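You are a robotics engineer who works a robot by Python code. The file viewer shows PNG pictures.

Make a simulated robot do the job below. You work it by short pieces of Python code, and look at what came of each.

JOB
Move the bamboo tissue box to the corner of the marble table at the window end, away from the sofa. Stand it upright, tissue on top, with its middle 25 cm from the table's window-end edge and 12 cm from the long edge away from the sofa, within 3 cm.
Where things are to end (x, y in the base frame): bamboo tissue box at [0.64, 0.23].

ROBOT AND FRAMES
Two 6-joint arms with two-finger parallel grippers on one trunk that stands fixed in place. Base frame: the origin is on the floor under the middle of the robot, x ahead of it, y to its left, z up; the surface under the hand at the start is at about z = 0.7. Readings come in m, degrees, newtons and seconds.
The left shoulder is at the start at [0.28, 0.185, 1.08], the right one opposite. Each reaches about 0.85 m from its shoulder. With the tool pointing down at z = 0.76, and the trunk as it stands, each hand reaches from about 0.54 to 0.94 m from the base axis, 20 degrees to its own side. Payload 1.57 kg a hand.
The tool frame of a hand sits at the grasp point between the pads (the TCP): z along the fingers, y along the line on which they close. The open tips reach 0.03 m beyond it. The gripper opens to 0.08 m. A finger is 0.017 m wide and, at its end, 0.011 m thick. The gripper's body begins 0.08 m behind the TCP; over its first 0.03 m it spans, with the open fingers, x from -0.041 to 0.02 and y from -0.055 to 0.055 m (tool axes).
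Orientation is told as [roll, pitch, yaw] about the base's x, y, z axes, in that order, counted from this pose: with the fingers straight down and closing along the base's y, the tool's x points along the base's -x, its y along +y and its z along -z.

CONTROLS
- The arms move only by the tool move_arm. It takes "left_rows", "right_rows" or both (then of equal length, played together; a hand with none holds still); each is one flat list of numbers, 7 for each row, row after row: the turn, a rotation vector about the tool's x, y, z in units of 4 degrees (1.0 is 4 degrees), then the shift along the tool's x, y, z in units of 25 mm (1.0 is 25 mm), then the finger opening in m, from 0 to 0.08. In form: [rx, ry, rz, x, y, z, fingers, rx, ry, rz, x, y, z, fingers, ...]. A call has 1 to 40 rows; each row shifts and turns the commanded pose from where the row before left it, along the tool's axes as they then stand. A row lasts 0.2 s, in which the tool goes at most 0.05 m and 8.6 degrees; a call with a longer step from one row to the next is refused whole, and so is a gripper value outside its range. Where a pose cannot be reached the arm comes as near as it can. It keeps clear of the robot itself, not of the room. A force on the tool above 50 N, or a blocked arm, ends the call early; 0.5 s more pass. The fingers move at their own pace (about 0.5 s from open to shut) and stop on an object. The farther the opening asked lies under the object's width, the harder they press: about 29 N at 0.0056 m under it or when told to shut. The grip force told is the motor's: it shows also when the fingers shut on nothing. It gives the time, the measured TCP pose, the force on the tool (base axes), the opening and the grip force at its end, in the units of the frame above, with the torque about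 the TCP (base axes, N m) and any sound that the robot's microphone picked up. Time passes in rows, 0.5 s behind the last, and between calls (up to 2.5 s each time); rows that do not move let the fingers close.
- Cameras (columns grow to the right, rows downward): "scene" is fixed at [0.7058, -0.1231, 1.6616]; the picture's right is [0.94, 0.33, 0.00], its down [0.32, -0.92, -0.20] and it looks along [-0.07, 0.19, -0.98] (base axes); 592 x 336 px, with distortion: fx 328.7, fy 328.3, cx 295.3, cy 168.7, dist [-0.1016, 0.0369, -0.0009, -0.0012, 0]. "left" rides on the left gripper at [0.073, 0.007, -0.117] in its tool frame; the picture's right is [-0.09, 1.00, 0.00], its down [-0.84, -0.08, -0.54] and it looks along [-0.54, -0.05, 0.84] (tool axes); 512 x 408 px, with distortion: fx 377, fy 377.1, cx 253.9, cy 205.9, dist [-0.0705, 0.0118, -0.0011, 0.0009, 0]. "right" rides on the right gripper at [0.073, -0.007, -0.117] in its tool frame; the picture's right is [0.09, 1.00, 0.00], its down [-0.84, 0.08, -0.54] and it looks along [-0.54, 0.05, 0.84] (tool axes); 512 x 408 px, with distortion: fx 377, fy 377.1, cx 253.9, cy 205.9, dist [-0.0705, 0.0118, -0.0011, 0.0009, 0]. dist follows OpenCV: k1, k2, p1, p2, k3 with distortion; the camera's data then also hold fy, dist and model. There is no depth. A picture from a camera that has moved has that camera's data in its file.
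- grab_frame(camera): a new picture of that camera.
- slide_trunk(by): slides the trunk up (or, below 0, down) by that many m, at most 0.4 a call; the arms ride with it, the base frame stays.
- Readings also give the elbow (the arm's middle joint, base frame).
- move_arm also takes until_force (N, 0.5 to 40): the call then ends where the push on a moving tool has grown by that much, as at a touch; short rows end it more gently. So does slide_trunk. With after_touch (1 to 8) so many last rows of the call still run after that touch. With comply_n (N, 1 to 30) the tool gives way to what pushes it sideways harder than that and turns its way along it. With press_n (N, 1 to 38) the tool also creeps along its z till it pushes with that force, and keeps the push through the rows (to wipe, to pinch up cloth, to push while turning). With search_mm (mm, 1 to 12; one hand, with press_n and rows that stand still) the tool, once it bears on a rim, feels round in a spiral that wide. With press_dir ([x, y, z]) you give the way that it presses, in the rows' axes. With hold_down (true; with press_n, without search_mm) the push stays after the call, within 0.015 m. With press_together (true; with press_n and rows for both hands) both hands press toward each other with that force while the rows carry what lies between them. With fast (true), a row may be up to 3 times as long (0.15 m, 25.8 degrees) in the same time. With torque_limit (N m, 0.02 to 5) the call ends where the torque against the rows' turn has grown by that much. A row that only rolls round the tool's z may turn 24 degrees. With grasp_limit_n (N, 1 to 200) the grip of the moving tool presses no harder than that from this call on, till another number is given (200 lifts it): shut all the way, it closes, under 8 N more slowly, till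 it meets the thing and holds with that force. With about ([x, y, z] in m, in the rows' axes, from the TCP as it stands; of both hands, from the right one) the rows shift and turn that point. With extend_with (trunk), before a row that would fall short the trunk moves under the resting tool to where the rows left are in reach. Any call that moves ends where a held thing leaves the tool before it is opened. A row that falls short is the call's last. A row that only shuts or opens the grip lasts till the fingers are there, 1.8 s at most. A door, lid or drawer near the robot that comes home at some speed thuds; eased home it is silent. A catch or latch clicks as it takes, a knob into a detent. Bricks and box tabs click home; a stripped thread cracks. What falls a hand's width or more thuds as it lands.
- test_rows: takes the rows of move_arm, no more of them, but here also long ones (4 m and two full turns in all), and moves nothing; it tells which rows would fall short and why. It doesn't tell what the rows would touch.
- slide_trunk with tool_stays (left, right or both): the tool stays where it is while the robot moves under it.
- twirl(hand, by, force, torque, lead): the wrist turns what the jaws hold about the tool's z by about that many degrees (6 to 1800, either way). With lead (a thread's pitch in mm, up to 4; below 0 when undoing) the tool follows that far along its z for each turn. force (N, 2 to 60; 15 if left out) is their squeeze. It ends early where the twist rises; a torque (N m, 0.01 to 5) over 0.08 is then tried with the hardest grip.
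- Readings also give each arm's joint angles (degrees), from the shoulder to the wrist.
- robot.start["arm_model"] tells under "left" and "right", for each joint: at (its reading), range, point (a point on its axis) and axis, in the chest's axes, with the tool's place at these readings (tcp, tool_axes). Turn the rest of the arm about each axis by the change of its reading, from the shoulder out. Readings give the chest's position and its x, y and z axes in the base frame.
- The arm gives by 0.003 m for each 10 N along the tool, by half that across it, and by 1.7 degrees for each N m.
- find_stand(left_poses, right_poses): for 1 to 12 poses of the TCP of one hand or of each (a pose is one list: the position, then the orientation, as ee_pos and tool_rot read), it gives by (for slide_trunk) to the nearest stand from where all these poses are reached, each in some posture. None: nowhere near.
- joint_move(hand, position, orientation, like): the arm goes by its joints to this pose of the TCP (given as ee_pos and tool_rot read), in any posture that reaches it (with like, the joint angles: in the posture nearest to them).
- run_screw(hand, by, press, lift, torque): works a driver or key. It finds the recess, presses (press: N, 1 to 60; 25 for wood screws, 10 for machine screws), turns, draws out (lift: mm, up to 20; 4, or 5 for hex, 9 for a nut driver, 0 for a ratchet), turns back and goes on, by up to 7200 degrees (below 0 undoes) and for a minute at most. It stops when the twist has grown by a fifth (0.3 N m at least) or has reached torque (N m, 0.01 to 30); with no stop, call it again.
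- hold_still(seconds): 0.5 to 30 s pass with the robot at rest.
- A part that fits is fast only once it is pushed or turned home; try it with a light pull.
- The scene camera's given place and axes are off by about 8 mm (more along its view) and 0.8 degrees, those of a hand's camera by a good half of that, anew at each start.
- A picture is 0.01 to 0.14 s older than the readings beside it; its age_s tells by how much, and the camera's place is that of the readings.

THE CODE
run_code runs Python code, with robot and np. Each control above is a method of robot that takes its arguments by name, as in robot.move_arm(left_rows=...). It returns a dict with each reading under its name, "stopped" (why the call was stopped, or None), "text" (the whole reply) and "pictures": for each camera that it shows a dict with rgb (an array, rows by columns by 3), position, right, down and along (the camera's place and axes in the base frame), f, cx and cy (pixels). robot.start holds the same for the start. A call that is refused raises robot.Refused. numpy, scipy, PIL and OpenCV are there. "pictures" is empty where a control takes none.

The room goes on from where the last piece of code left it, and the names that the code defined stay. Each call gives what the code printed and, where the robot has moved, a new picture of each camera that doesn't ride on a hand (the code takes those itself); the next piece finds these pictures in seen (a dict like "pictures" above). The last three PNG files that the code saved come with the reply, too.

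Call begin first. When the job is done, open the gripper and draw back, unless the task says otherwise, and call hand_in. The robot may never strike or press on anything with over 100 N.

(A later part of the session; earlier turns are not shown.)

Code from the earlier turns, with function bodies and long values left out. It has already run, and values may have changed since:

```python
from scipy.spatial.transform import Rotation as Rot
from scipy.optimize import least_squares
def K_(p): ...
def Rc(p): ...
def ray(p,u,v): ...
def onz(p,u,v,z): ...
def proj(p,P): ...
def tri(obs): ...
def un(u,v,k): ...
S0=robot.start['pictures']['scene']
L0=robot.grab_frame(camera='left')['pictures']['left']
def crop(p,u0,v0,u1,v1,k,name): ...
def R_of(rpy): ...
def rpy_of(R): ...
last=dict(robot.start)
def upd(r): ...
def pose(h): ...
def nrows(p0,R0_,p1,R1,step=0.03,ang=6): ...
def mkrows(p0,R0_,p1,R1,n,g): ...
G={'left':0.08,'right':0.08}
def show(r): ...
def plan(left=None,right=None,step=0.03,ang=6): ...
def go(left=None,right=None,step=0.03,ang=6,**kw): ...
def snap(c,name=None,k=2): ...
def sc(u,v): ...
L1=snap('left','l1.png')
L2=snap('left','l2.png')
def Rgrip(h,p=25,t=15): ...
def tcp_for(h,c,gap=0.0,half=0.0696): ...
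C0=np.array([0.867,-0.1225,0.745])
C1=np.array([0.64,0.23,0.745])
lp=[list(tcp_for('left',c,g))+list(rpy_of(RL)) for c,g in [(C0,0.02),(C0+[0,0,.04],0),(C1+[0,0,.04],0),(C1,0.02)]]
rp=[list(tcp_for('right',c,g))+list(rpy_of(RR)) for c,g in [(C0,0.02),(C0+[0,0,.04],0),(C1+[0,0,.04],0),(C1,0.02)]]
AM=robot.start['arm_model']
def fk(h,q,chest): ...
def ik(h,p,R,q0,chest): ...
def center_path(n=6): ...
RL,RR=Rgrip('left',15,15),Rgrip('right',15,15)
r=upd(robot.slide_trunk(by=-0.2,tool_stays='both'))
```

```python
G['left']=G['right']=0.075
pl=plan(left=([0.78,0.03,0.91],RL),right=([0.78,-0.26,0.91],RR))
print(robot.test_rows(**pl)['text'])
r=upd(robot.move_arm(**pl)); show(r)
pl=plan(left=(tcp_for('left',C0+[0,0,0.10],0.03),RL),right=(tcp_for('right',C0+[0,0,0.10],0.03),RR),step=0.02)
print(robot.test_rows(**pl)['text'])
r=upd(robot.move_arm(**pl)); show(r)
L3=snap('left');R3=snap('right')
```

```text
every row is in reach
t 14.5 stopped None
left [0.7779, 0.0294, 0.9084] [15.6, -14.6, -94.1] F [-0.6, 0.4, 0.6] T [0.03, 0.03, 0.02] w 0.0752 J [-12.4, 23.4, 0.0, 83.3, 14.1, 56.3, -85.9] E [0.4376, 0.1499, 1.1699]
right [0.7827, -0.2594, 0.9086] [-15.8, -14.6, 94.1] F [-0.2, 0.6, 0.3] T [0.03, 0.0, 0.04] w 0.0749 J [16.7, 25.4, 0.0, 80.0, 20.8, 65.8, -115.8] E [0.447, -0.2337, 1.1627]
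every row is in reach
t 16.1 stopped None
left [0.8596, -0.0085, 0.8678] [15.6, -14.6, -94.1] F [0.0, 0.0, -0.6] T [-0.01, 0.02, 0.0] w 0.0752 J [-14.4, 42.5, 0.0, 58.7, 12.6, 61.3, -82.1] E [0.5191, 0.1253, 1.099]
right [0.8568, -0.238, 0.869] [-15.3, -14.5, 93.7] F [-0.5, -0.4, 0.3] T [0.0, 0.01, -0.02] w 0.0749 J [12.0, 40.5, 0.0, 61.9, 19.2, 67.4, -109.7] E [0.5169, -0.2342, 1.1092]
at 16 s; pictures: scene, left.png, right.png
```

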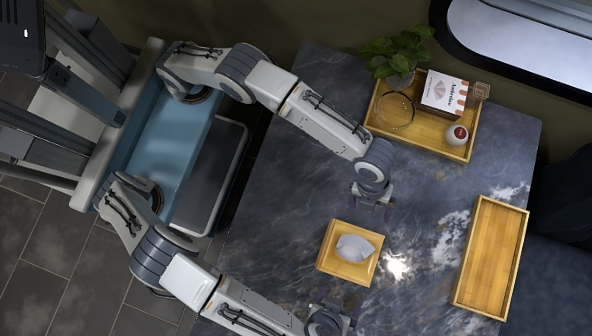

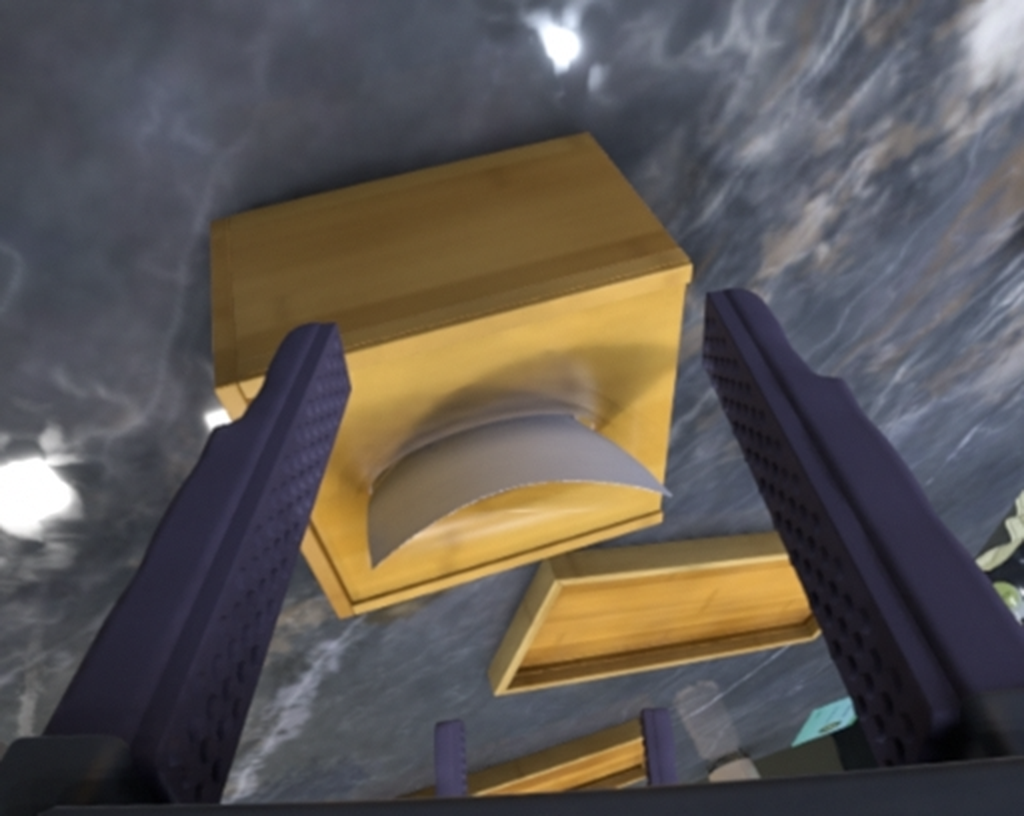

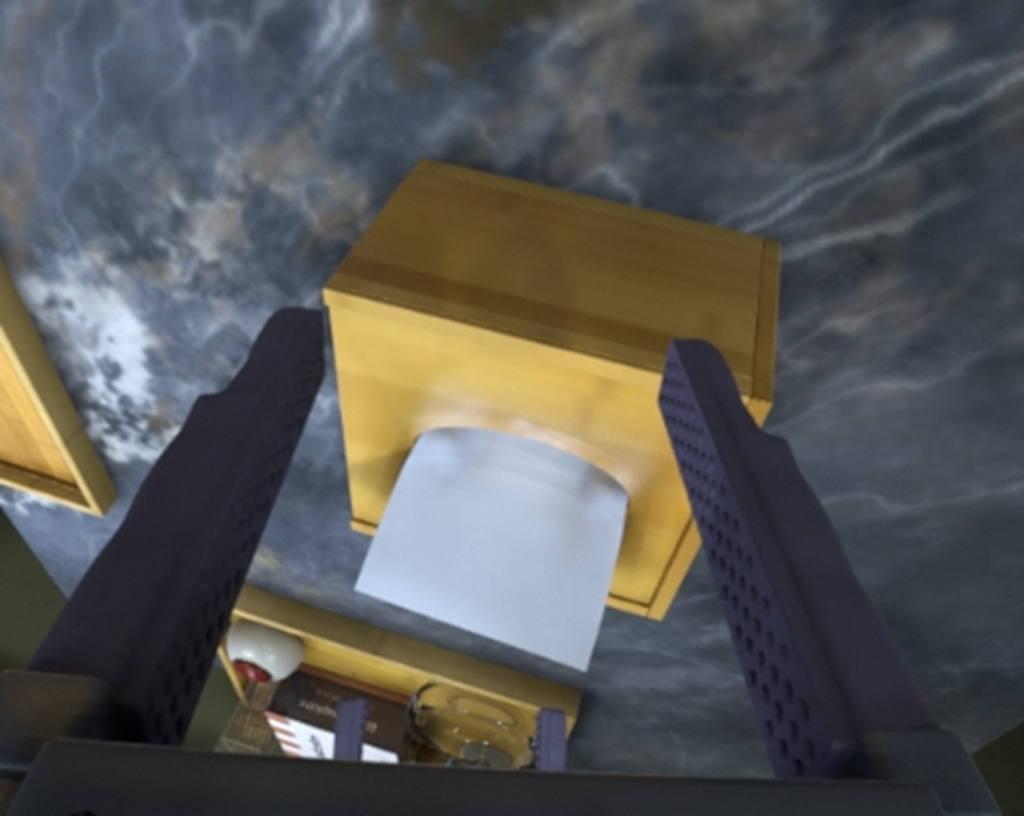

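```python
print('L bottom',[onz(L3,*un(u,v,2),0.70) for u,v in [(211,222),(586,131)]],'top',[onz(L3,*un(u,v,2),0.789) for u,v in [(216,388),(692,265),(340,618),(662,522)]])
print('R bottom',[onz(R3,*un(u,v,2),0.70) for u,v in [(780,241),(422,159)]],'top',[onz(R3,*un(u,v,2),0.789) for u,v in [(773,402),(323,289),(662,620),(351,530)]])
C0=np.array([0.868,-0.1225,0.748])
r=go(left=(tcp_for('left',C0+[0,0,0.05],0.02),RL),right=(tcp_for('right',C0+[0,0,0.05],0.02),RR),step=0.015)
r=go(left=(tcp_for('left',C0,0.012),RL),right=(tcp_for('right',C0,0.012),RR),step=0.01,until_force=6)
L4=snap('left');R4=snap('right')
```

```text
L bottom [array([ 0.7906, -0.0528,  0.7   ]), array([ 0.9372, -0.0522,  0.7   ])] top [array([ 0.7903, -0.0543,  0.789 ]), array([ 0.9393, -0.0554,  0.789 ]), array([ 0.7894, -0.1979,  0.789 ]), array([ 0.9386, -0.1996,  0.789 ])]
R bottom [array([ 0.792, -0.181,  0.7  ]), array([ 0.9361, -0.18  ,  0.7   ])] top [array([ 0.7912, -0.1815,  0.789 ]), array([ 0.9366, -0.1796,  0.789 ]), array([ 0.7908, -0.0405,  0.789 ]), array([ 0.9374, -0.0374,  0.789 ])]
t 17.4 stopped None
left [0.8621, -0.017, 0.8221] [15.2, -14.1, -94.0] F [-0.4, -0.3, -0.7] T [0.0, -0.01, 0.04] w 0.0752 J [-15.4, 45.3, 0.0, 62.3, 12.6, 55.1, -82.3] E [0.5288, 0.1187, 1.085]
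right [0.8625, -0.2274, 0.8227] [-15.3, -14.6, 93.7] F [0.4, 0.2, -0.8] T [0.03, -0.01, 0.0] w 0.0749 J [10.9, 43.1, 0.0, 66.4, 20.3, 60.3, -111.2] E [0.5265, -0.2322, 1.0946]
t 20.1 stopped None
left [0.8622, -0.025, 0.776] [15.3, -14.5, -94.1] F [-0.7, -0.4, -0.3] T [-0.01, 0.02, -0.02] w 0.0752 J [-16.1, 47.8, 0.0, 66.8, 14.2, 47.9, -84.0] E [0.5336, 0.1122, 1.077]
right [0.8621, -0.2197, 0.771] [-15.6, -14.1, 94.3] F [0.1, -0.2, 0.2] T [-0.01, -0.02, 0.03] w 0.0749 J [9.9, 45.6, 0.0, 71.8, 21.6, 52.4, -114.0] E [0.5359, -0.2285, 1.0844]
at 20 s; pictures: scene, left.png, right.png
```

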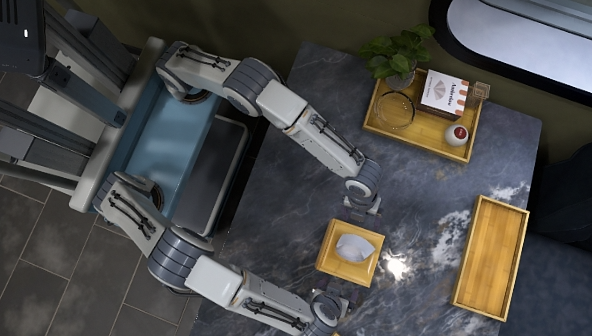

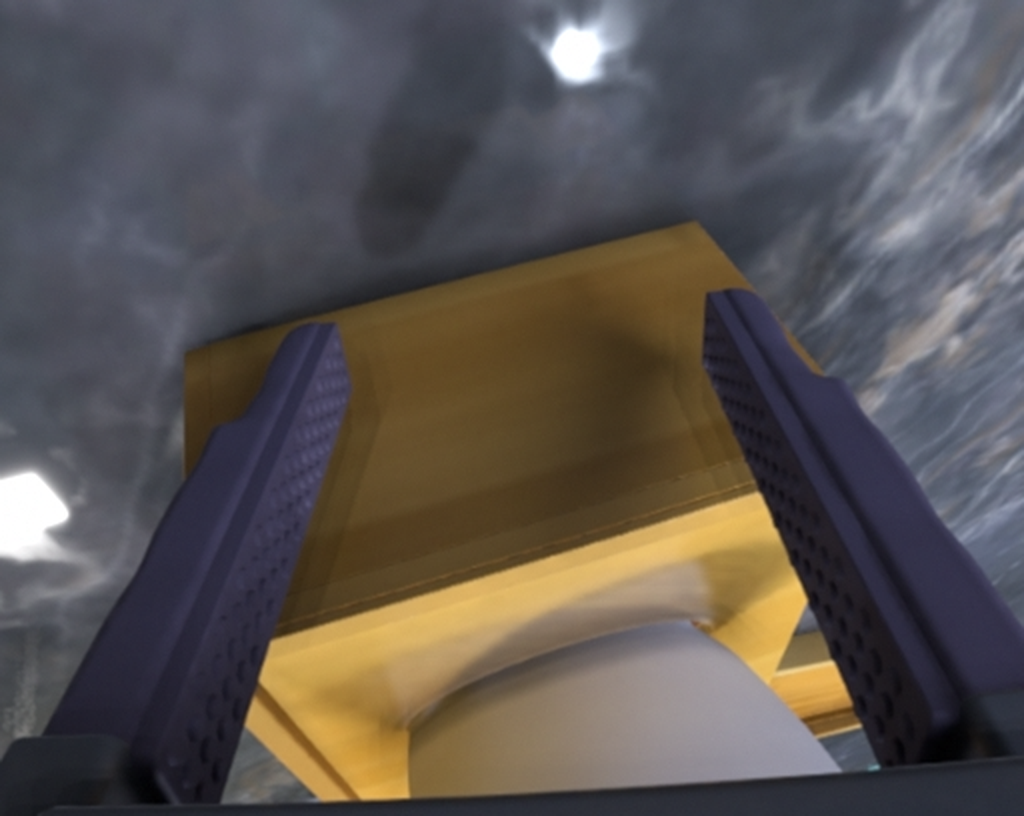

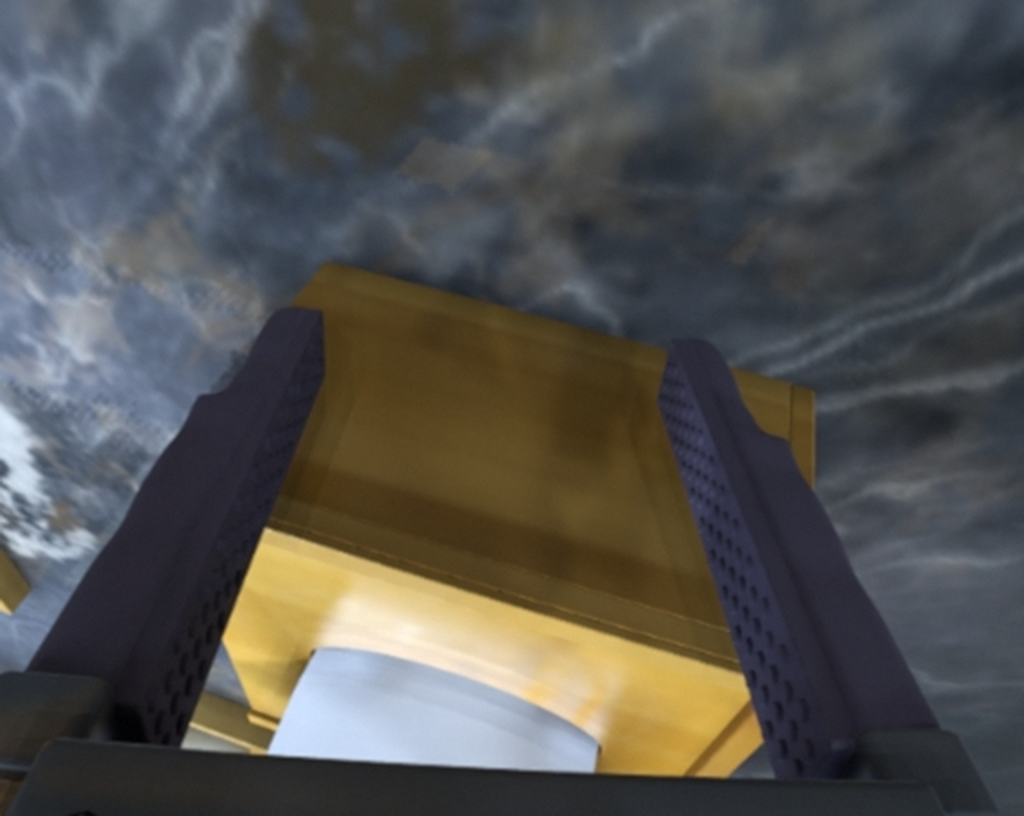

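```python
C0=np.array([0.864,-0.121,0.748])
r=go(left=(tcp_for('left',C0,0.003),RL),right=(tcp_for('right',C0,0.003),RR),step=0.003,until_force=4)
def about_mid():
    pl_,Rl=pose('left'); pr,Rr=pose('right')
    mid=((pl_+Rl@np.array([-0.0085,0,0.028]))+(pr+Rr@np.array([-0.0085,0,0.028])))/2
    return mid,[float(x) for x in Rr.T@(mid-pr)]
mid,ab=about_mid(); print(mid,ab)
still=[0,0,0,0,0,0,0.075]*8
r=upd(robot.move_arm(left_rows=still,right_rows=still,press_together=True,press_n=12,about=ab)); print(r['text'])
L5=snap('left');R5=snap('right')
```

```text
t 21.4 stopped None
left [0.8573, -0.0327, 0.77] [15.4, -14.7, -93.5] F [-0.3, -0.3, 0.1] T [-0.02, 0.0, 0.01] w 0.0752 J [-17.1, 47.8, 0.0, 68.0, 13.9, 46.3, -82.5] E [0.5342, 0.1066, 1.0735]
right [0.8591, -0.2091, 0.7732] [-15.5, -14.5, 94.2] F [-0.3, -1.7, 0.2] T [0.01, 0.02, 0.01] w 0.0749 J [9.0, 44.5, 0.0, 73.7, 22.2, 51.7, -113.5] E [0.5335, -0.2266, 1.0889]
[ 0.8646 -0.1209  0.7476] [-0.07836330635355683, 0.0009328287615213861, 0.048184756709123935]
t: 23.2
left_ee_pos: [0.858, -0.0355, 0.7708]
left_tool_rot: [15.6, -13.7, -93.5]
left_wrist_force: [1.1, 13.2, 0.5]
left_mean force: [0.0, 10.11, 0.08]
left_torque: [0.37, 0.03, 0.03]
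left_grip_width: 0.0752
left_grip_force: 0.0
left_joint angles: [-17.6, 48.0, 0.0, 67.7, 12.4, 46.4, -81.1]
left_elbow: [0.5359, 0.1034, 1.0738]
right_ee_pos: [0.8601, -0.2061, 0.7738]
right_tool_rot: [-15.6, -13.7, 94.1]
right_wrist_force: [-0.2, -11.6, 0.3]
right_mean force: [-0.3, -9.97, 0.06]
right_torque: [-0.34, -0.04, 0.07]
right_grip_width: 0.0749
right_grip_force: 0.1
right_joint angles: [8.4, 44.2, 0.0, 74.1, 21.3, 50.8, -112.5]
right_elbow: [0.5307, -0.2218, 1.0936]
left joints allow a turn about the tool's z of: [90.0, -250.0]
right joints allow a turn about the tool's z of: [280.0, -60.0]
trunk travel left (down, up): [-0.475, 0.515]
chest position: [0.2815, 0.0001, 0.8804]
chest axes: [[1.0, 0.0, -0.0001], [0.0, 1.0, 0.0], [0.0001, 0.0, 1.0]]
at 23 s; pictures: scene, left.png, right.png
```

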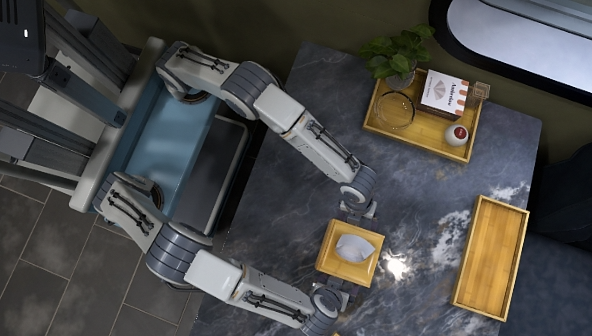

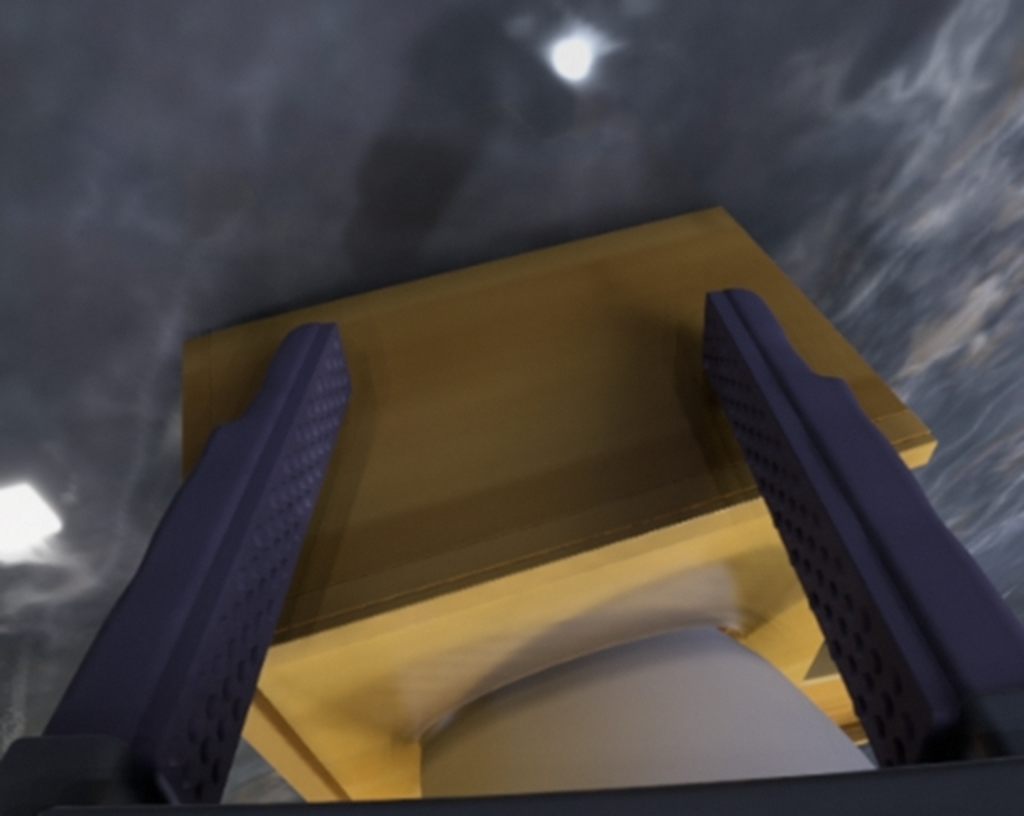

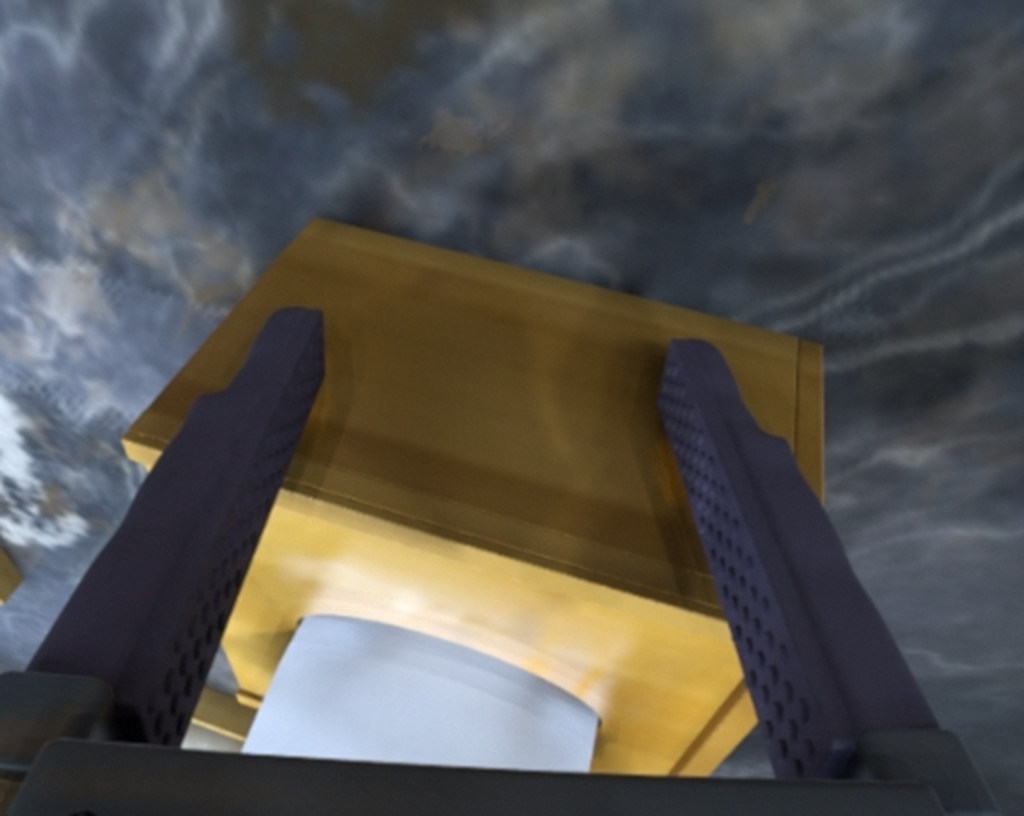

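```python
def carry_rows(steps):
    out={}
    for h in ['left','right']:
        p,R=pose(h); rows=[]
        for d in steps: rows+=[0,0,0]+list(R.T@np.array(d,float)/0.025)+[0.075]
        out[h+'_rows']=[float(x) for x in rows]
    return out
def carry(steps,n=16,**kw):
    mid,ab=about_mid()
    r=upd(robot.move_arm(**carry_rows(steps),press_together=True,press_n=n,about=ab,**kw)); show(r)
    print('mean F',r.get('left_mean force'),r.get('right_mean force'),'mid',about_mid()[0]); return r
Z=[0,0,0]
r=carry([Z]*3+[[0,0,0.002]]*6+[Z]*4)
L6=snap('left');R6=snap('right')
```

```text
t 26.1 stopped None
left [0.8575, -0.036, 0.7803] [15.4, -13.4, -93.4] F [-0.6, 15.8, -0.4] T [0.49, 0.03, 0.01] w 0.0752 J [-17.7, 47.4, 0.0, 66.3, 11.6, 48.4, -80.2] E [0.5328, 0.1027, 1.0761]
right [0.8595, -0.2062, 0.7854] [-15.5, -13.4, 94.1] F [0.6, -15.2, -0.5] T [-0.5, -0.02, 0.05] w 0.0749 J [8.2, 43.3, 0.0, 73.5, 20.5, 52.1, -111.4] E [0.5289, -0.2209, 1.0942]
mean F [-0.45, 16.0, -0.47] [-0.04, -16.09, -0.64] mid [ 0.865  -0.1211  0.7586]
at 26 s; pictures: scene, left.png, right.png
```

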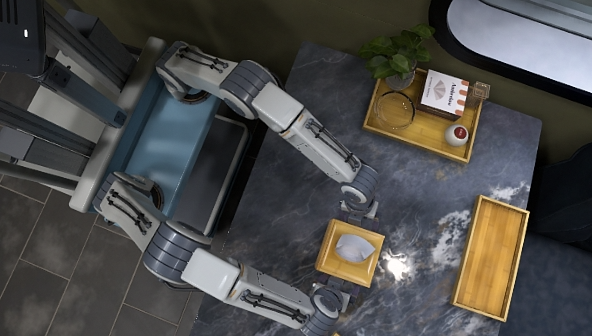

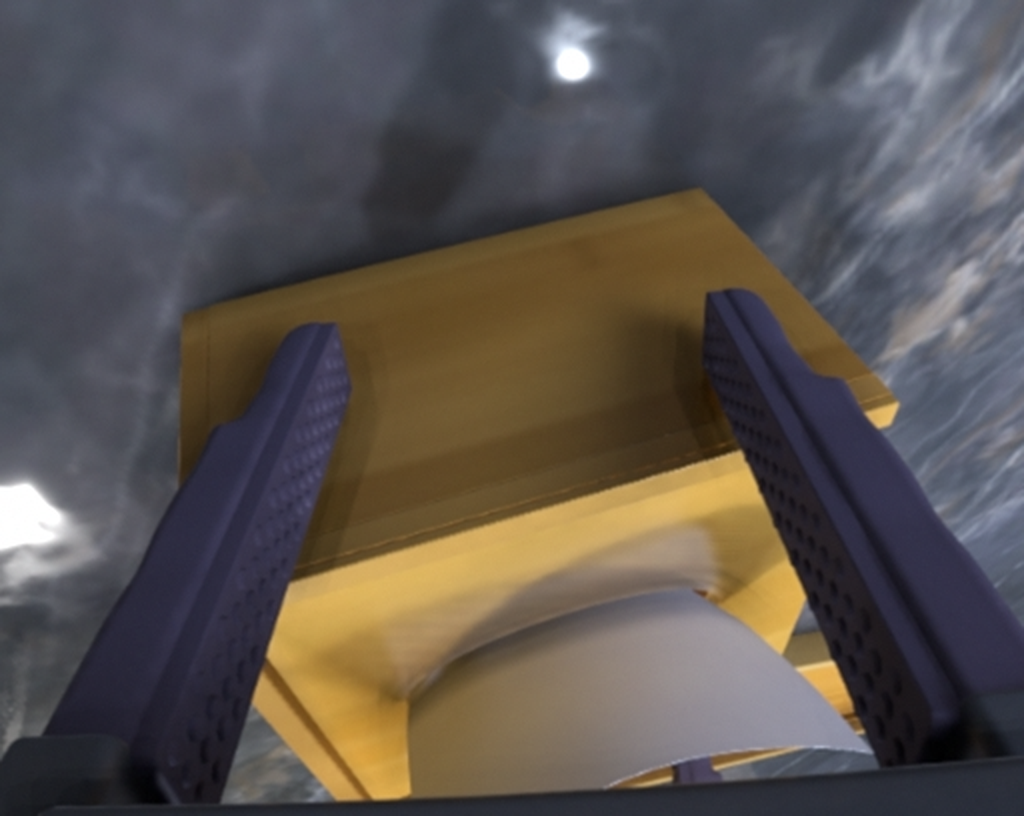

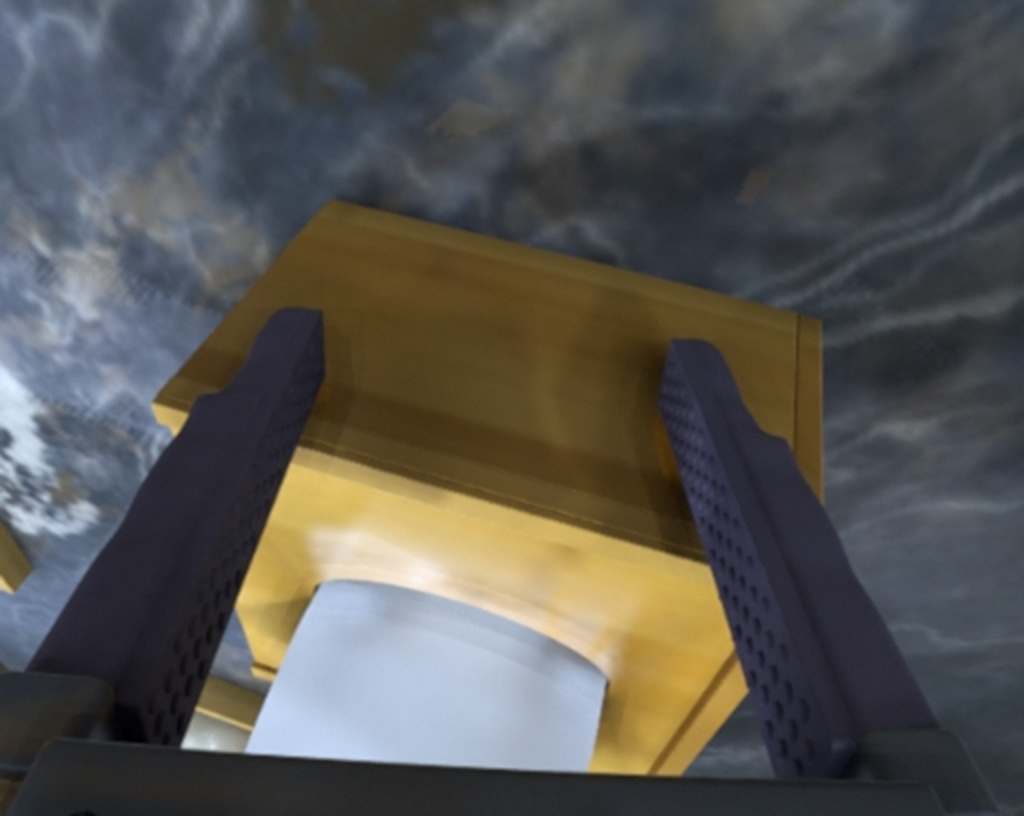

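```python
def ony(p,u,v,y):
    d=ray(p,u,v); o=np.array(p['position']); return o+d*(y-o[1])/d[1]
for nm,p,pts,y in [('L5',L5,[(183,341),(722,206),(938,443)],-0.0525),('L6',L6,[(181,315),(700,188),(899,404)],-0.0525),('R5',R5,[(824,345),(318,219),(122,440)],-0.183),('R6',R6,[(822,321),(334,200),(153,404)],-0.183)]:
    print(nm,[ony(p,*un(u,v,2),y) for u,v in pts])
print(last['text'])
r=upd(robot.hold_still(seconds=1.0)); print(r['text'])
```

```text
L5 [array([ 0.7896, -0.0525,  0.7028]), array([ 0.9375, -0.0525,  0.702 ]), array([ 0.9369, -0.0525,  0.7941])]
L6 [array([ 0.7889, -0.0525,  0.7029]), array([ 0.9373, -0.0525,  0.7018]), array([ 0.9369, -0.0525,  0.7943])]
R5 [array([ 0.7924, -0.183 ,  0.7018]), array([ 0.9343, -0.183 ,  0.7037]), array([ 0.935 , -0.183 ,  0.7919])]
R6 [array([ 0.7925, -0.183 ,  0.7011]), array([ 0.9353, -0.183 ,  0.7019]), array([ 0.9355, -0.183 ,  0.7911])]
t: 26.1
left_ee_pos: [0.8575, -0.036, 0.7803]
left_tool_rot: [15.4, -13.4, -93.4]
left_wrist_force: [-0.6, 15.8, -0.4]
left_mean force: [-0.45, 16.0, -0.47]
left_torque: [0.49, 0.03, 0.01]
left_grip_width: 0.0752
left_grip_force: 0.0
left_joint angles: [-17.7, 47.4, 0.0, 66.3, 11.6, 48.4, -80.2]
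left_elbow: [0.5328, 0.1027, 1.0761]
right_ee_pos: [0.8595, -0.2062, 0.7854]
right_tool_rot: [-15.5, -13.4, 94.1]
right_wrist_force: [0.6, -15.2, -0.5]
right_mean force: [-0.04, -16.09, -0.64]
right_torque: [-0.5, -0.02, 0.05]
right_grip_width: 0.0749
right_grip_force: 0.1
right_joint angles: [8.2, 43.3, 0.0, 73.5, 20.5, 52.1, -111.4]
right_elbow: [0.5289, -0.2209, 1.0942]
left joints allow a turn about the tool's z of: [90.0, -250.0]
right joints allow a turn about the tool's z of: [280.0, -60.0]
trunk travel left (down, up): [-0.475, 0.515]
chest position: [0.2815, 0.0001, 0.8804]
chest axes: [[1.0, 0.0, -0.0001], [0.0, 1.0, 0.0], [0.0001, 0.0, 1.0]]
t: 27.1
left_ee_pos: [0.8575, -0.036, 0.7803]
left_tool_rot: [15.4, -13.4, -93.4]
left_wrist_force: [-0.9, 16.1, -0.8]
left_mean force: [-0.23, 15.72, -0.54]
left_torque: [0.43, 0.03, 0.05]
left_grip_width: 0.0752
left_grip_force: 0.2
left_joint angles: [-17.7, 47.4, 0.0, 66.3, 11.6, 48.4, -80.2]
left_elbow: [0.5328, 0.1027, 1.0761]
right_ee_pos: [0.8595, -0.2062, 0.7855]
right_tool_rot: [-15.5, -13.4, 94.1]
right_wrist_force: [0.2, -16.4, 0.3]
right_mean force: [-0.05, -15.69, -0.54]
right_torque: [-0.42, 0.0, 0.07]
right_grip_width: 0.0749
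right_grip_force: 0.0
right_joint angles: [8.2, 43.3, 0.0, 73.5, 20.5, 52.1, -111.4]
right_elbow: [0.5289, -0.2209, 1.0942]
trunk travel left (down, up): [-0.475, 0.515]
chest position: [0.2815, 0.0001, 0.8804]
chest axes: [[1.0, 0.0, -0.0001], [0.0, 1.0, 0.0], [0.0001, 0.0, 1.0]]
at 27 s; pictures: scene
```

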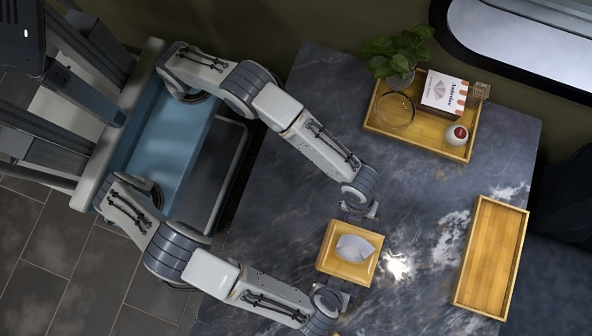

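```python
r=carry([[0,0,-0.003]]*4,until_force=2.0)
r=upd(robot.hold_still(seconds=0.6)); print(r['left_mean force'],r['right_mean force'])
```

```text
t 28.4 stopped None
left [0.8573, -0.0359, 0.7706] [15.5, -13.5, -93.4] F [0.0, 15.7, 0.6] T [0.41, 0.01, 0.04] w 0.0752 J [-17.7, 48.0, 0.0, 67.2, 12.0, 46.8, -80.7] E [0.5338, 0.1035, 1.0745]
right [0.8585, -0.2062, 0.7735] [-15.6, -13.5, 94.1] F [-0.2, -15.6, -0.1] T [-0.46, 0.01, 0.02] w 0.0749 J [8.3, 44.0, 0.0, 74.5, 21.0, 50.5, -112.3] E [0.5311, -0.2208, 1.0956]
mean F None None mid [ 0.8644 -0.121   0.7478]
[0.01, 16.01, 0.76] [-0.21, -15.85, 0.65]
at 29 s; pictures: scene
```

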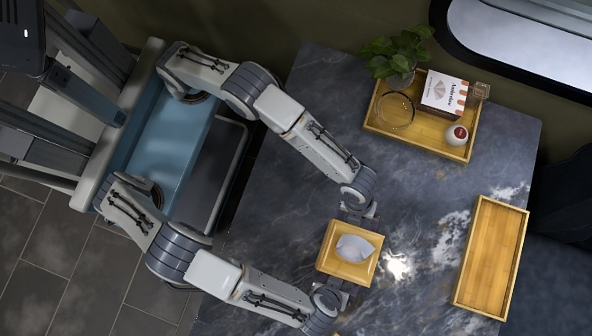

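```python
from scipy.optimize import fsolve
def Rz(a): return Rot.from_euler('z',a,degrees=True).as_matrix()
def curve(c0,c1,psi0=0,a1=0.09,a2=0.05,ds=0.005):
    def gen(pm,L,n=None):
        n=n or 200; s=(np.arange(n+1))/n*L
        psi=np.interp(s,[0,a1,L-a2,L],[psi0,pm,pm,0]); m=np.radians((psi[1:]+psi[:-1])/2)
        xy=np.vstack([[0,0],np.cumsum(np.c_[-np.sin(m),np.cos(m)]*L/n,0)])+c0[:2]
        return xy,psi
    pm,L=fsolve(lambda v:gen(*v)[0][-1]-c1[:2],[35,np.linalg.norm((c1-c0)[:2])])
    print('peak heading',pm,'length',L)
    return gen(pm,L,int(np.ceil(L/ds)))
mid,ab=about_mid()
xy,psi=curve(mid,C1)
ch=np.array(last['chest position'])
for h in ['left','right']:
    q=np.array(last[h+'_joint angles'],float); p,R=pose(h)
    for i in list(range(0,len(psi),8))+[len(psi)-1]:
        P=np.r_[xy[i],mid[2]]+Rz(psi[i])@(p-mid); Rr=Rz(psi[i])@R
        q=ik(h,P,Rr,q,ch); f=fk(h,q,ch)
        print(h,np.round(xy[i],3),round(psi[i]),np.round(q),'err',round(np.linalg.norm(f[0]-P),4),'elbow',np.round(f[2][3],2),'wrist',np.round(f[2][5],2),'cam',np.round(P+Rr@[0.073,0,-0.117],2))
crop(seen['scene'],280,130,440,336,5,'a.png')
```

```text
peak heading 38.90401345064977 length 0.4246478986805724
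left [ 0.864 -0.121] 0 [-18.  48.   0.  68.  12.  46. -81.] err 0.0 elbow [0.54 0.1  1.08] wrist [0.8  0.02 0.98] cam [0.83 0.06 0.86]
left [ 0.859 -0.082] 17 [-18.  39.   0.  84.   5.  36. -60.] err 0.0 elbow [0.51 0.11 1.11] wrist [0.76 0.03 0.98] cam [0.77 0.08 0.86]
left [ 0.841 -0.046] 35 [-20.  33.   0.  97.  -7.  31. -32.] err 0.0 elbow [0.48 0.12 1.14] wrist [0.71 0.03 0.98] cam [0.71 0.09 0.86]
left [ 0.816 -0.014] 39 [-18.  27.  -0. 106. -11.  27. -26.] err 0.0 elbow [0.45 0.13 1.16] wrist [0.68 0.05 0.98] cam [0.68 0.11 0.86]
left [0.791 0.017] 39 [-15.  23.  -0. 114.  -9.  23. -30.] err 0.0 elbow [0.44 0.14 1.17] wrist [0.65 0.08 0.98] cam [0.65 0.14 0.86]
left [0.766 0.048] 39 [-11.  19.   0. 121.  -7.  20. -35.] err 0.0 elbow [0.42 0.16 1.18] wrist [0.63 0.12 0.98] cam [0.63 0.17 0.86]
left [0.741 0.079] 39 [ -7.  15.  -0. 127.  -3.  17. -44.] err 0.0 elbow [0.4  0.17 1.19] wrist [0.6  0.15 0.98] cam [0.6  0.2  0.86]
left [0.716 0.11 ] 39 [ -1.  11.   0. 133.   4.  16. -55.] err 0.0 elbow [0.38 0.18 1.2 ] wrist [0.58 0.18 0.98] cam [0.57 0.23 0.86]
left [0.691 0.141] 39 [  5.   8.  -0. 138.  13.  15. -70.] err 0.0 elbow [0.36 0.19 1.2 ] wrist [0.55 0.21 0.98] cam [0.55 0.26 0.86]
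left [0.666 0.172] 39 [ 13.   5.  -0. 142.  23.  15. -87.] err 0.0 elbow [0.34 0.2  1.21] wrist [0.53 0.24 0.98] cam [0.52 0.29 0.86]
left [0.644 0.205] 19 [  27.   10.   -0.  135.   37.   27. -131.] err 0.0 elbow [0.36 0.23 1.2 ] wrist [0.54 0.32 0.98] cam [0.55 0.37 0.86]
left [0.64 0.23] 0 [  32.   18.    0.  123.   32.   39. -149.] err 0.0 elbow [0.39 0.26 1.18] wrist [0.58 0.37 0.98] cam [0.61 0.41 0.86]
right [ 0.864 -0.121] 0 [   8.   44.   -0.   75.   21.   50. -113.] err 0.0 elbow [ 0.53 -0.22  1.09] wrist [ 0.8  -0.26  0.98] cam [ 0.83 -0.31  0.87]
right [ 0.859 -0.082] 17 [   5.   51.   -0.   61.   21.   61. -124.] err 0.0 elbow [ 0.56 -0.21  1.06] wrist [ 0.84 -0.23  0.98] cam [ 0.88 -0.27  0.87]
right [ 0.841 -0.046] 35 [   1.   58.    0.   47.   21.   72. -134.] err 0.0 elbow [ 0.58 -0.19  1.03] wrist [ 0.87 -0.2   0.98] cam [ 0.92 -0.21  0.87]
right [ 0.816 -0.014] 39 [  -2.   54.    0.   55.   22.   69. -136.] err 0.0 elbow [ 0.57 -0.17  1.04] wrist [ 0.86 -0.16  0.98] cam [ 0.91 -0.18  0.87]
right [0.791 0.017] 39 [  -6.   49.   -0.   65.   23.   63. -135.] err 0.0 elbow [ 0.55 -0.16  1.07] wrist [ 0.83 -0.13  0.98] cam [ 0.88 -0.15  0.87]
right [0.766 0.048] 39 [  -9.   45.    0.   73.   23.   58. -134.] err 0.0 elbow [ 0.53 -0.14  1.09] wrist [ 0.81 -0.1   0.98] cam [ 0.86 -0.11  0.87]
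right [0.741 0.079] 39 [ -13.   41.   -0.   80.   24.   54. -131.] err 0.0 elbow [ 0.52 -0.13  1.1 ] wrist [ 0.78 -0.07  0.98] cam [ 0.83 -0.08  0.87]
right [0.716 0.11 ] 39 [ -17.   39.    0.   85.   24.   50. -129.] err 0.0 elbow [ 0.5  -0.12  1.12] wrist [ 0.76 -0.04  0.98] cam [ 0.81 -0.05  0.87]
right [0.691 0.141] 39 [ -22.   37.    0.   89.   25.   47. -125.] err 0.0 elbow [ 0.49 -0.1   1.12] wrist [ 0.73 -0.01  0.98] cam [ 0.78 -0.02  0.87]
right [0.666 0.172] 39 [ -26.   35.   -0.   92.   25.   44. -121.] err 0.0 elbow [ 0.48 -0.09  1.13] wrist [0.7  0.02 0.98] cam [0.76 0.01 0.87]
right [0.644 0.205] 19 [-34.  28.  -0. 105.  20.  31. -93.] err 0.0 elbow [ 0.43 -0.08  1.15] wrist [0.63 0.05 0.98] cam [0.68 0.02 0.87]
right [0.64 0.23] 0 [-43.  25.   0. 109.   1.  25. -50.] err 0.0 elbow [ 0.41 -0.07  1.16] wrist [0.58 0.09 0.98] cam [0.61 0.05 0.87]
at 29 s; pictures: a.png
```

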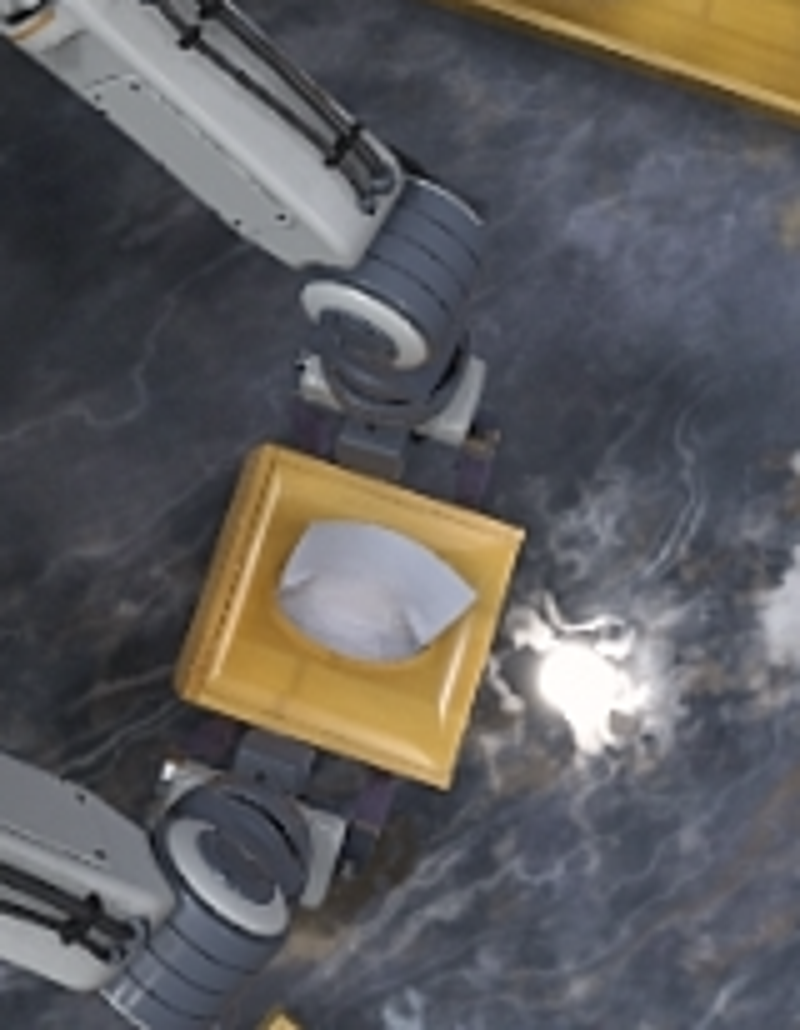

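```python
xy,psi=curve(mid,C1,a1=0.09,a2=0.12)
def path_rows(xy,psi,i0,i1,tcp=False,tail=0):
    out={}; m0=about_mid()[0]
    for h in ['left','right']:
        p,R=pose(h); rows=[]
        for i in range(i0,i1):
            Ri=Rz(psi[i]-psi[i0])@R
            d=np.r_[xy[i+1]-xy[i],0]
            if tcp: d=d+(Rz(psi[i+1]-psi[i0])-Rz(psi[i]-psi[i0]))@(p-m0)
            rows+=list(Ri.T@np.array([0,0,psi[i+1]-psi[i]])/4)+list(Ri.T@d/0.025)+[0.075]
        rows+=[0,0,0,0,0,0,0.075]*tail
        out[h+'_rows']=[float(x) for x in rows]
    return out
xyc,psic=xy[::3],psi[::3]
print(len(psi),robot.test_rows(**path_rows(xyc,psic,0,len(psic)-1,tcp=True))['text'])
def heading():
    d=pose('left')[0]-pose('right')[0]; return np.degrees(np.arctan2(-d[0],d[1]))
def guide(xy,psi,i0,i1,n=10):
    m,ab=about_mid()
    r=upd(robot.move_arm(**path_rows(xy,psi,i0,i1,tail=3),press_together=True,press_n=n,about=ab)); show(r)
    print('mean F',r.get('left_mean force'),r.get('right_mean force'),'mid',about_mid()[0],'heading',heading(),'plan',xy[i1],psi[i1]); return r
r=carry([Z]*4,n=10)
r=guide(xy,psi,0,6)
L7=snap('left');R7=snap('right')
```

```text
peak heading 42.99379922862499 length 0.4289790795629613
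87 every row is in reach
t 29.9 stopped None
left [0.8568, -0.0357, 0.7702] [15.6, -13.8, -93.4] F [-0.5, 9.6, -0.1] T [0.29, 0.0, 0.03] w 0.0752 J [-17.6, 47.9, 0.0, 67.6, 12.5, 46.5, -81.2] E [0.536, 0.1038, 1.0724]
right [0.8589, -0.2065, 0.7725] [-15.7, -13.8, 94.2] F [0.7, -9.4, 0.1] T [-0.3, 0.0, 0.05] w 0.0749 J [8.4, 44.1, 0.0, 74.4, 21.5, 50.6, -112.7] E [0.5314, -0.2215, 1.0917]
mean F [-0.25, 12.29, 0.06] [0.17, -12.36, 0.0] mid [ 0.8644 -0.1211  0.7472]
t 31.9 stopped None
left [0.8336, -0.0106, 0.769] [15.5, -14.0, -79.6] F [-2.0, 8.4, 0.0] T [0.21, 0.07, 0.02] w 0.0752 J [-17.7, 41.3, 0.0, 80.7, 7.3, 37.9, -65.0] E [0.5123, 0.1118, 1.1045]
right [0.8776, -0.1764, 0.7754] [-15.7, -13.9, 108.0] F [3.1, -9.5, 0.4] T [-0.29, -0.05, -0.02] w 0.0749 J [6.1, 50.3, 0.0, 62.2, 21.6, 60.1, -121.8] E [0.5528, -0.2163, 1.0617]
mean F [-2.12, 9.08, -0.13] [2.67, -10.47, 0.34] mid [ 0.8619 -0.0919  0.7481] heading 14.86256760765574 plan [ 0.8608 -0.0914] 14.2972406356669
at 32 s; pictures: scene, left.png, right.png
```

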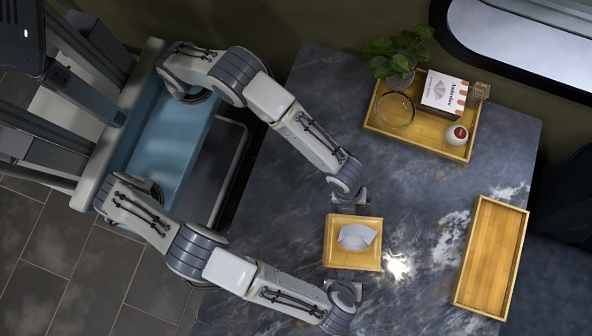

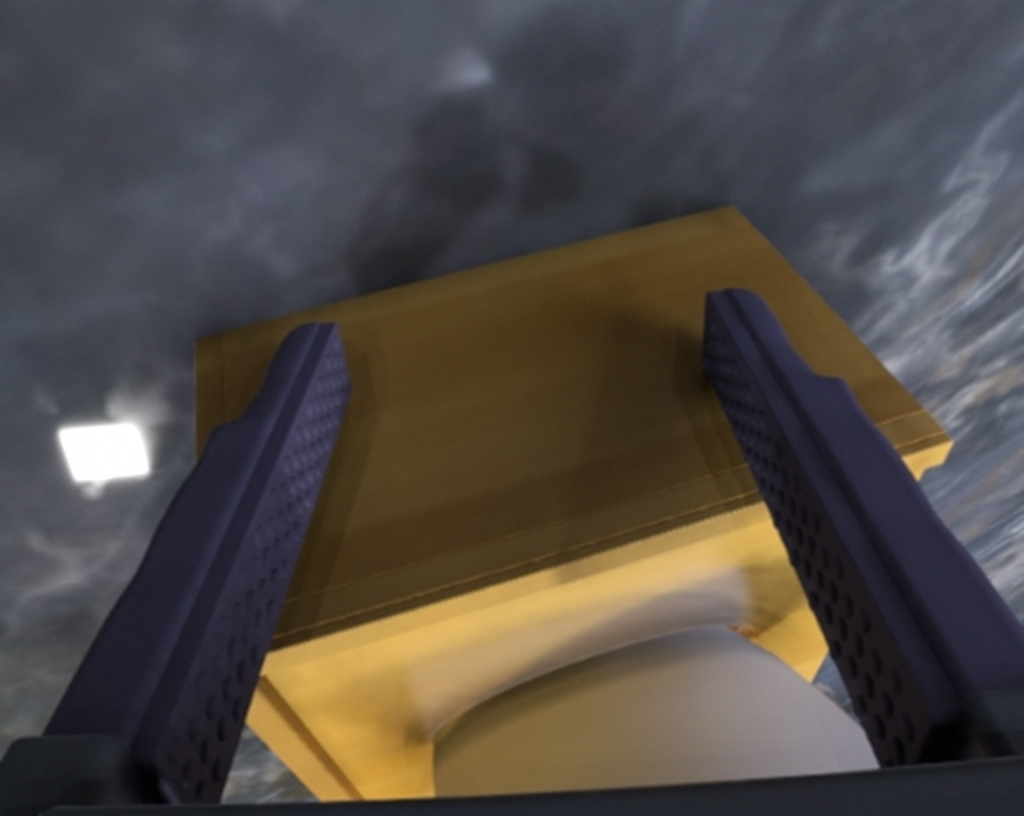

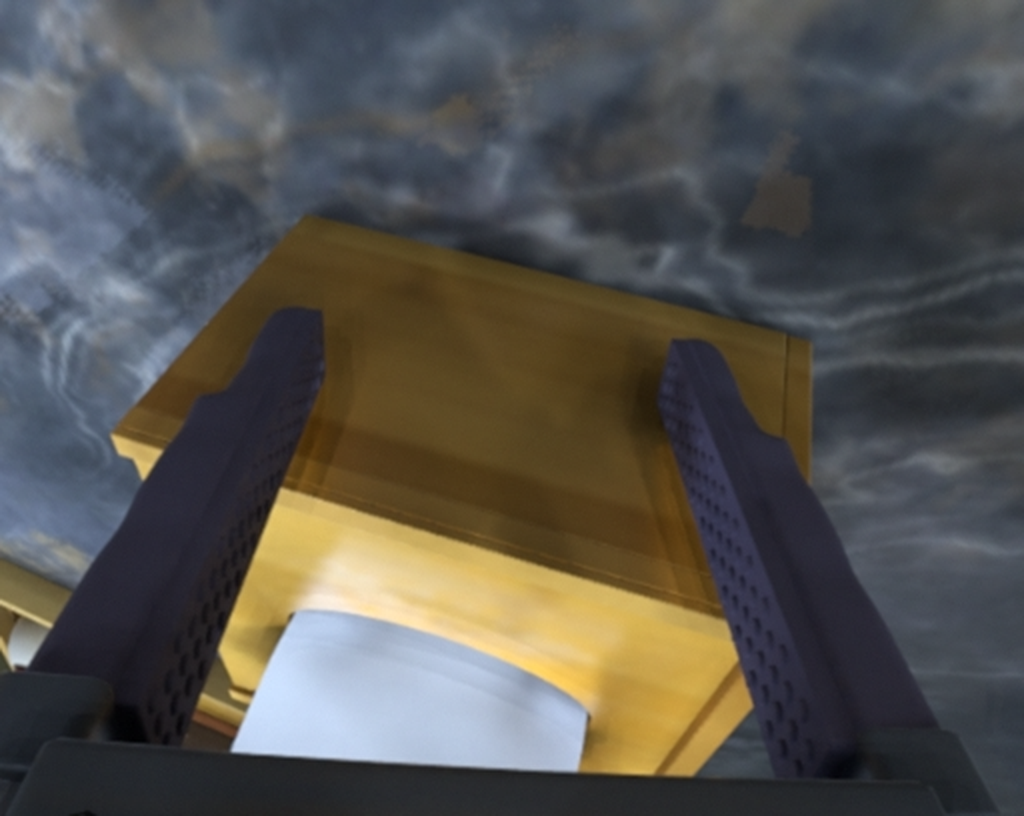

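```python
r=guide(xy,psi,6,28)
L8=snap('left');R8=snap('right')
```

```text
t 37.1 stopped None
left [0.7368, 0.0542, 0.768] [15.0, -13.7, -50.6] F [-6.3, 7.3, -0.1] T [0.19, 0.15, 0.01] w 0.0752 J [-18.6, 25.1, 0.0, 110.6, -13.2, 25.5, -19.2] E [0.4409, 0.1311, 1.1622]
right [0.8556, -0.0697, 0.7757] [-16.0, -13.4, 136.9] F [7.0, -7.7, -0.4] T [-0.26, -0.21, -0.05] w 0.0749 J [-3.6, 52.9, 0.0, 56.6, 22.1, 69.1, -139.1] E [0.5628, -0.1683, 1.0509]
mean F [-6.33, 6.84, -0.07] [7.55, -7.68, 0.02] mid [ 0.801  -0.0033  0.7476] heading 43.79618674651783 plan [ 0.7984 -0.0029] 42.99379922862499
at 37 s; pictures: scene, left.png, right.png
```

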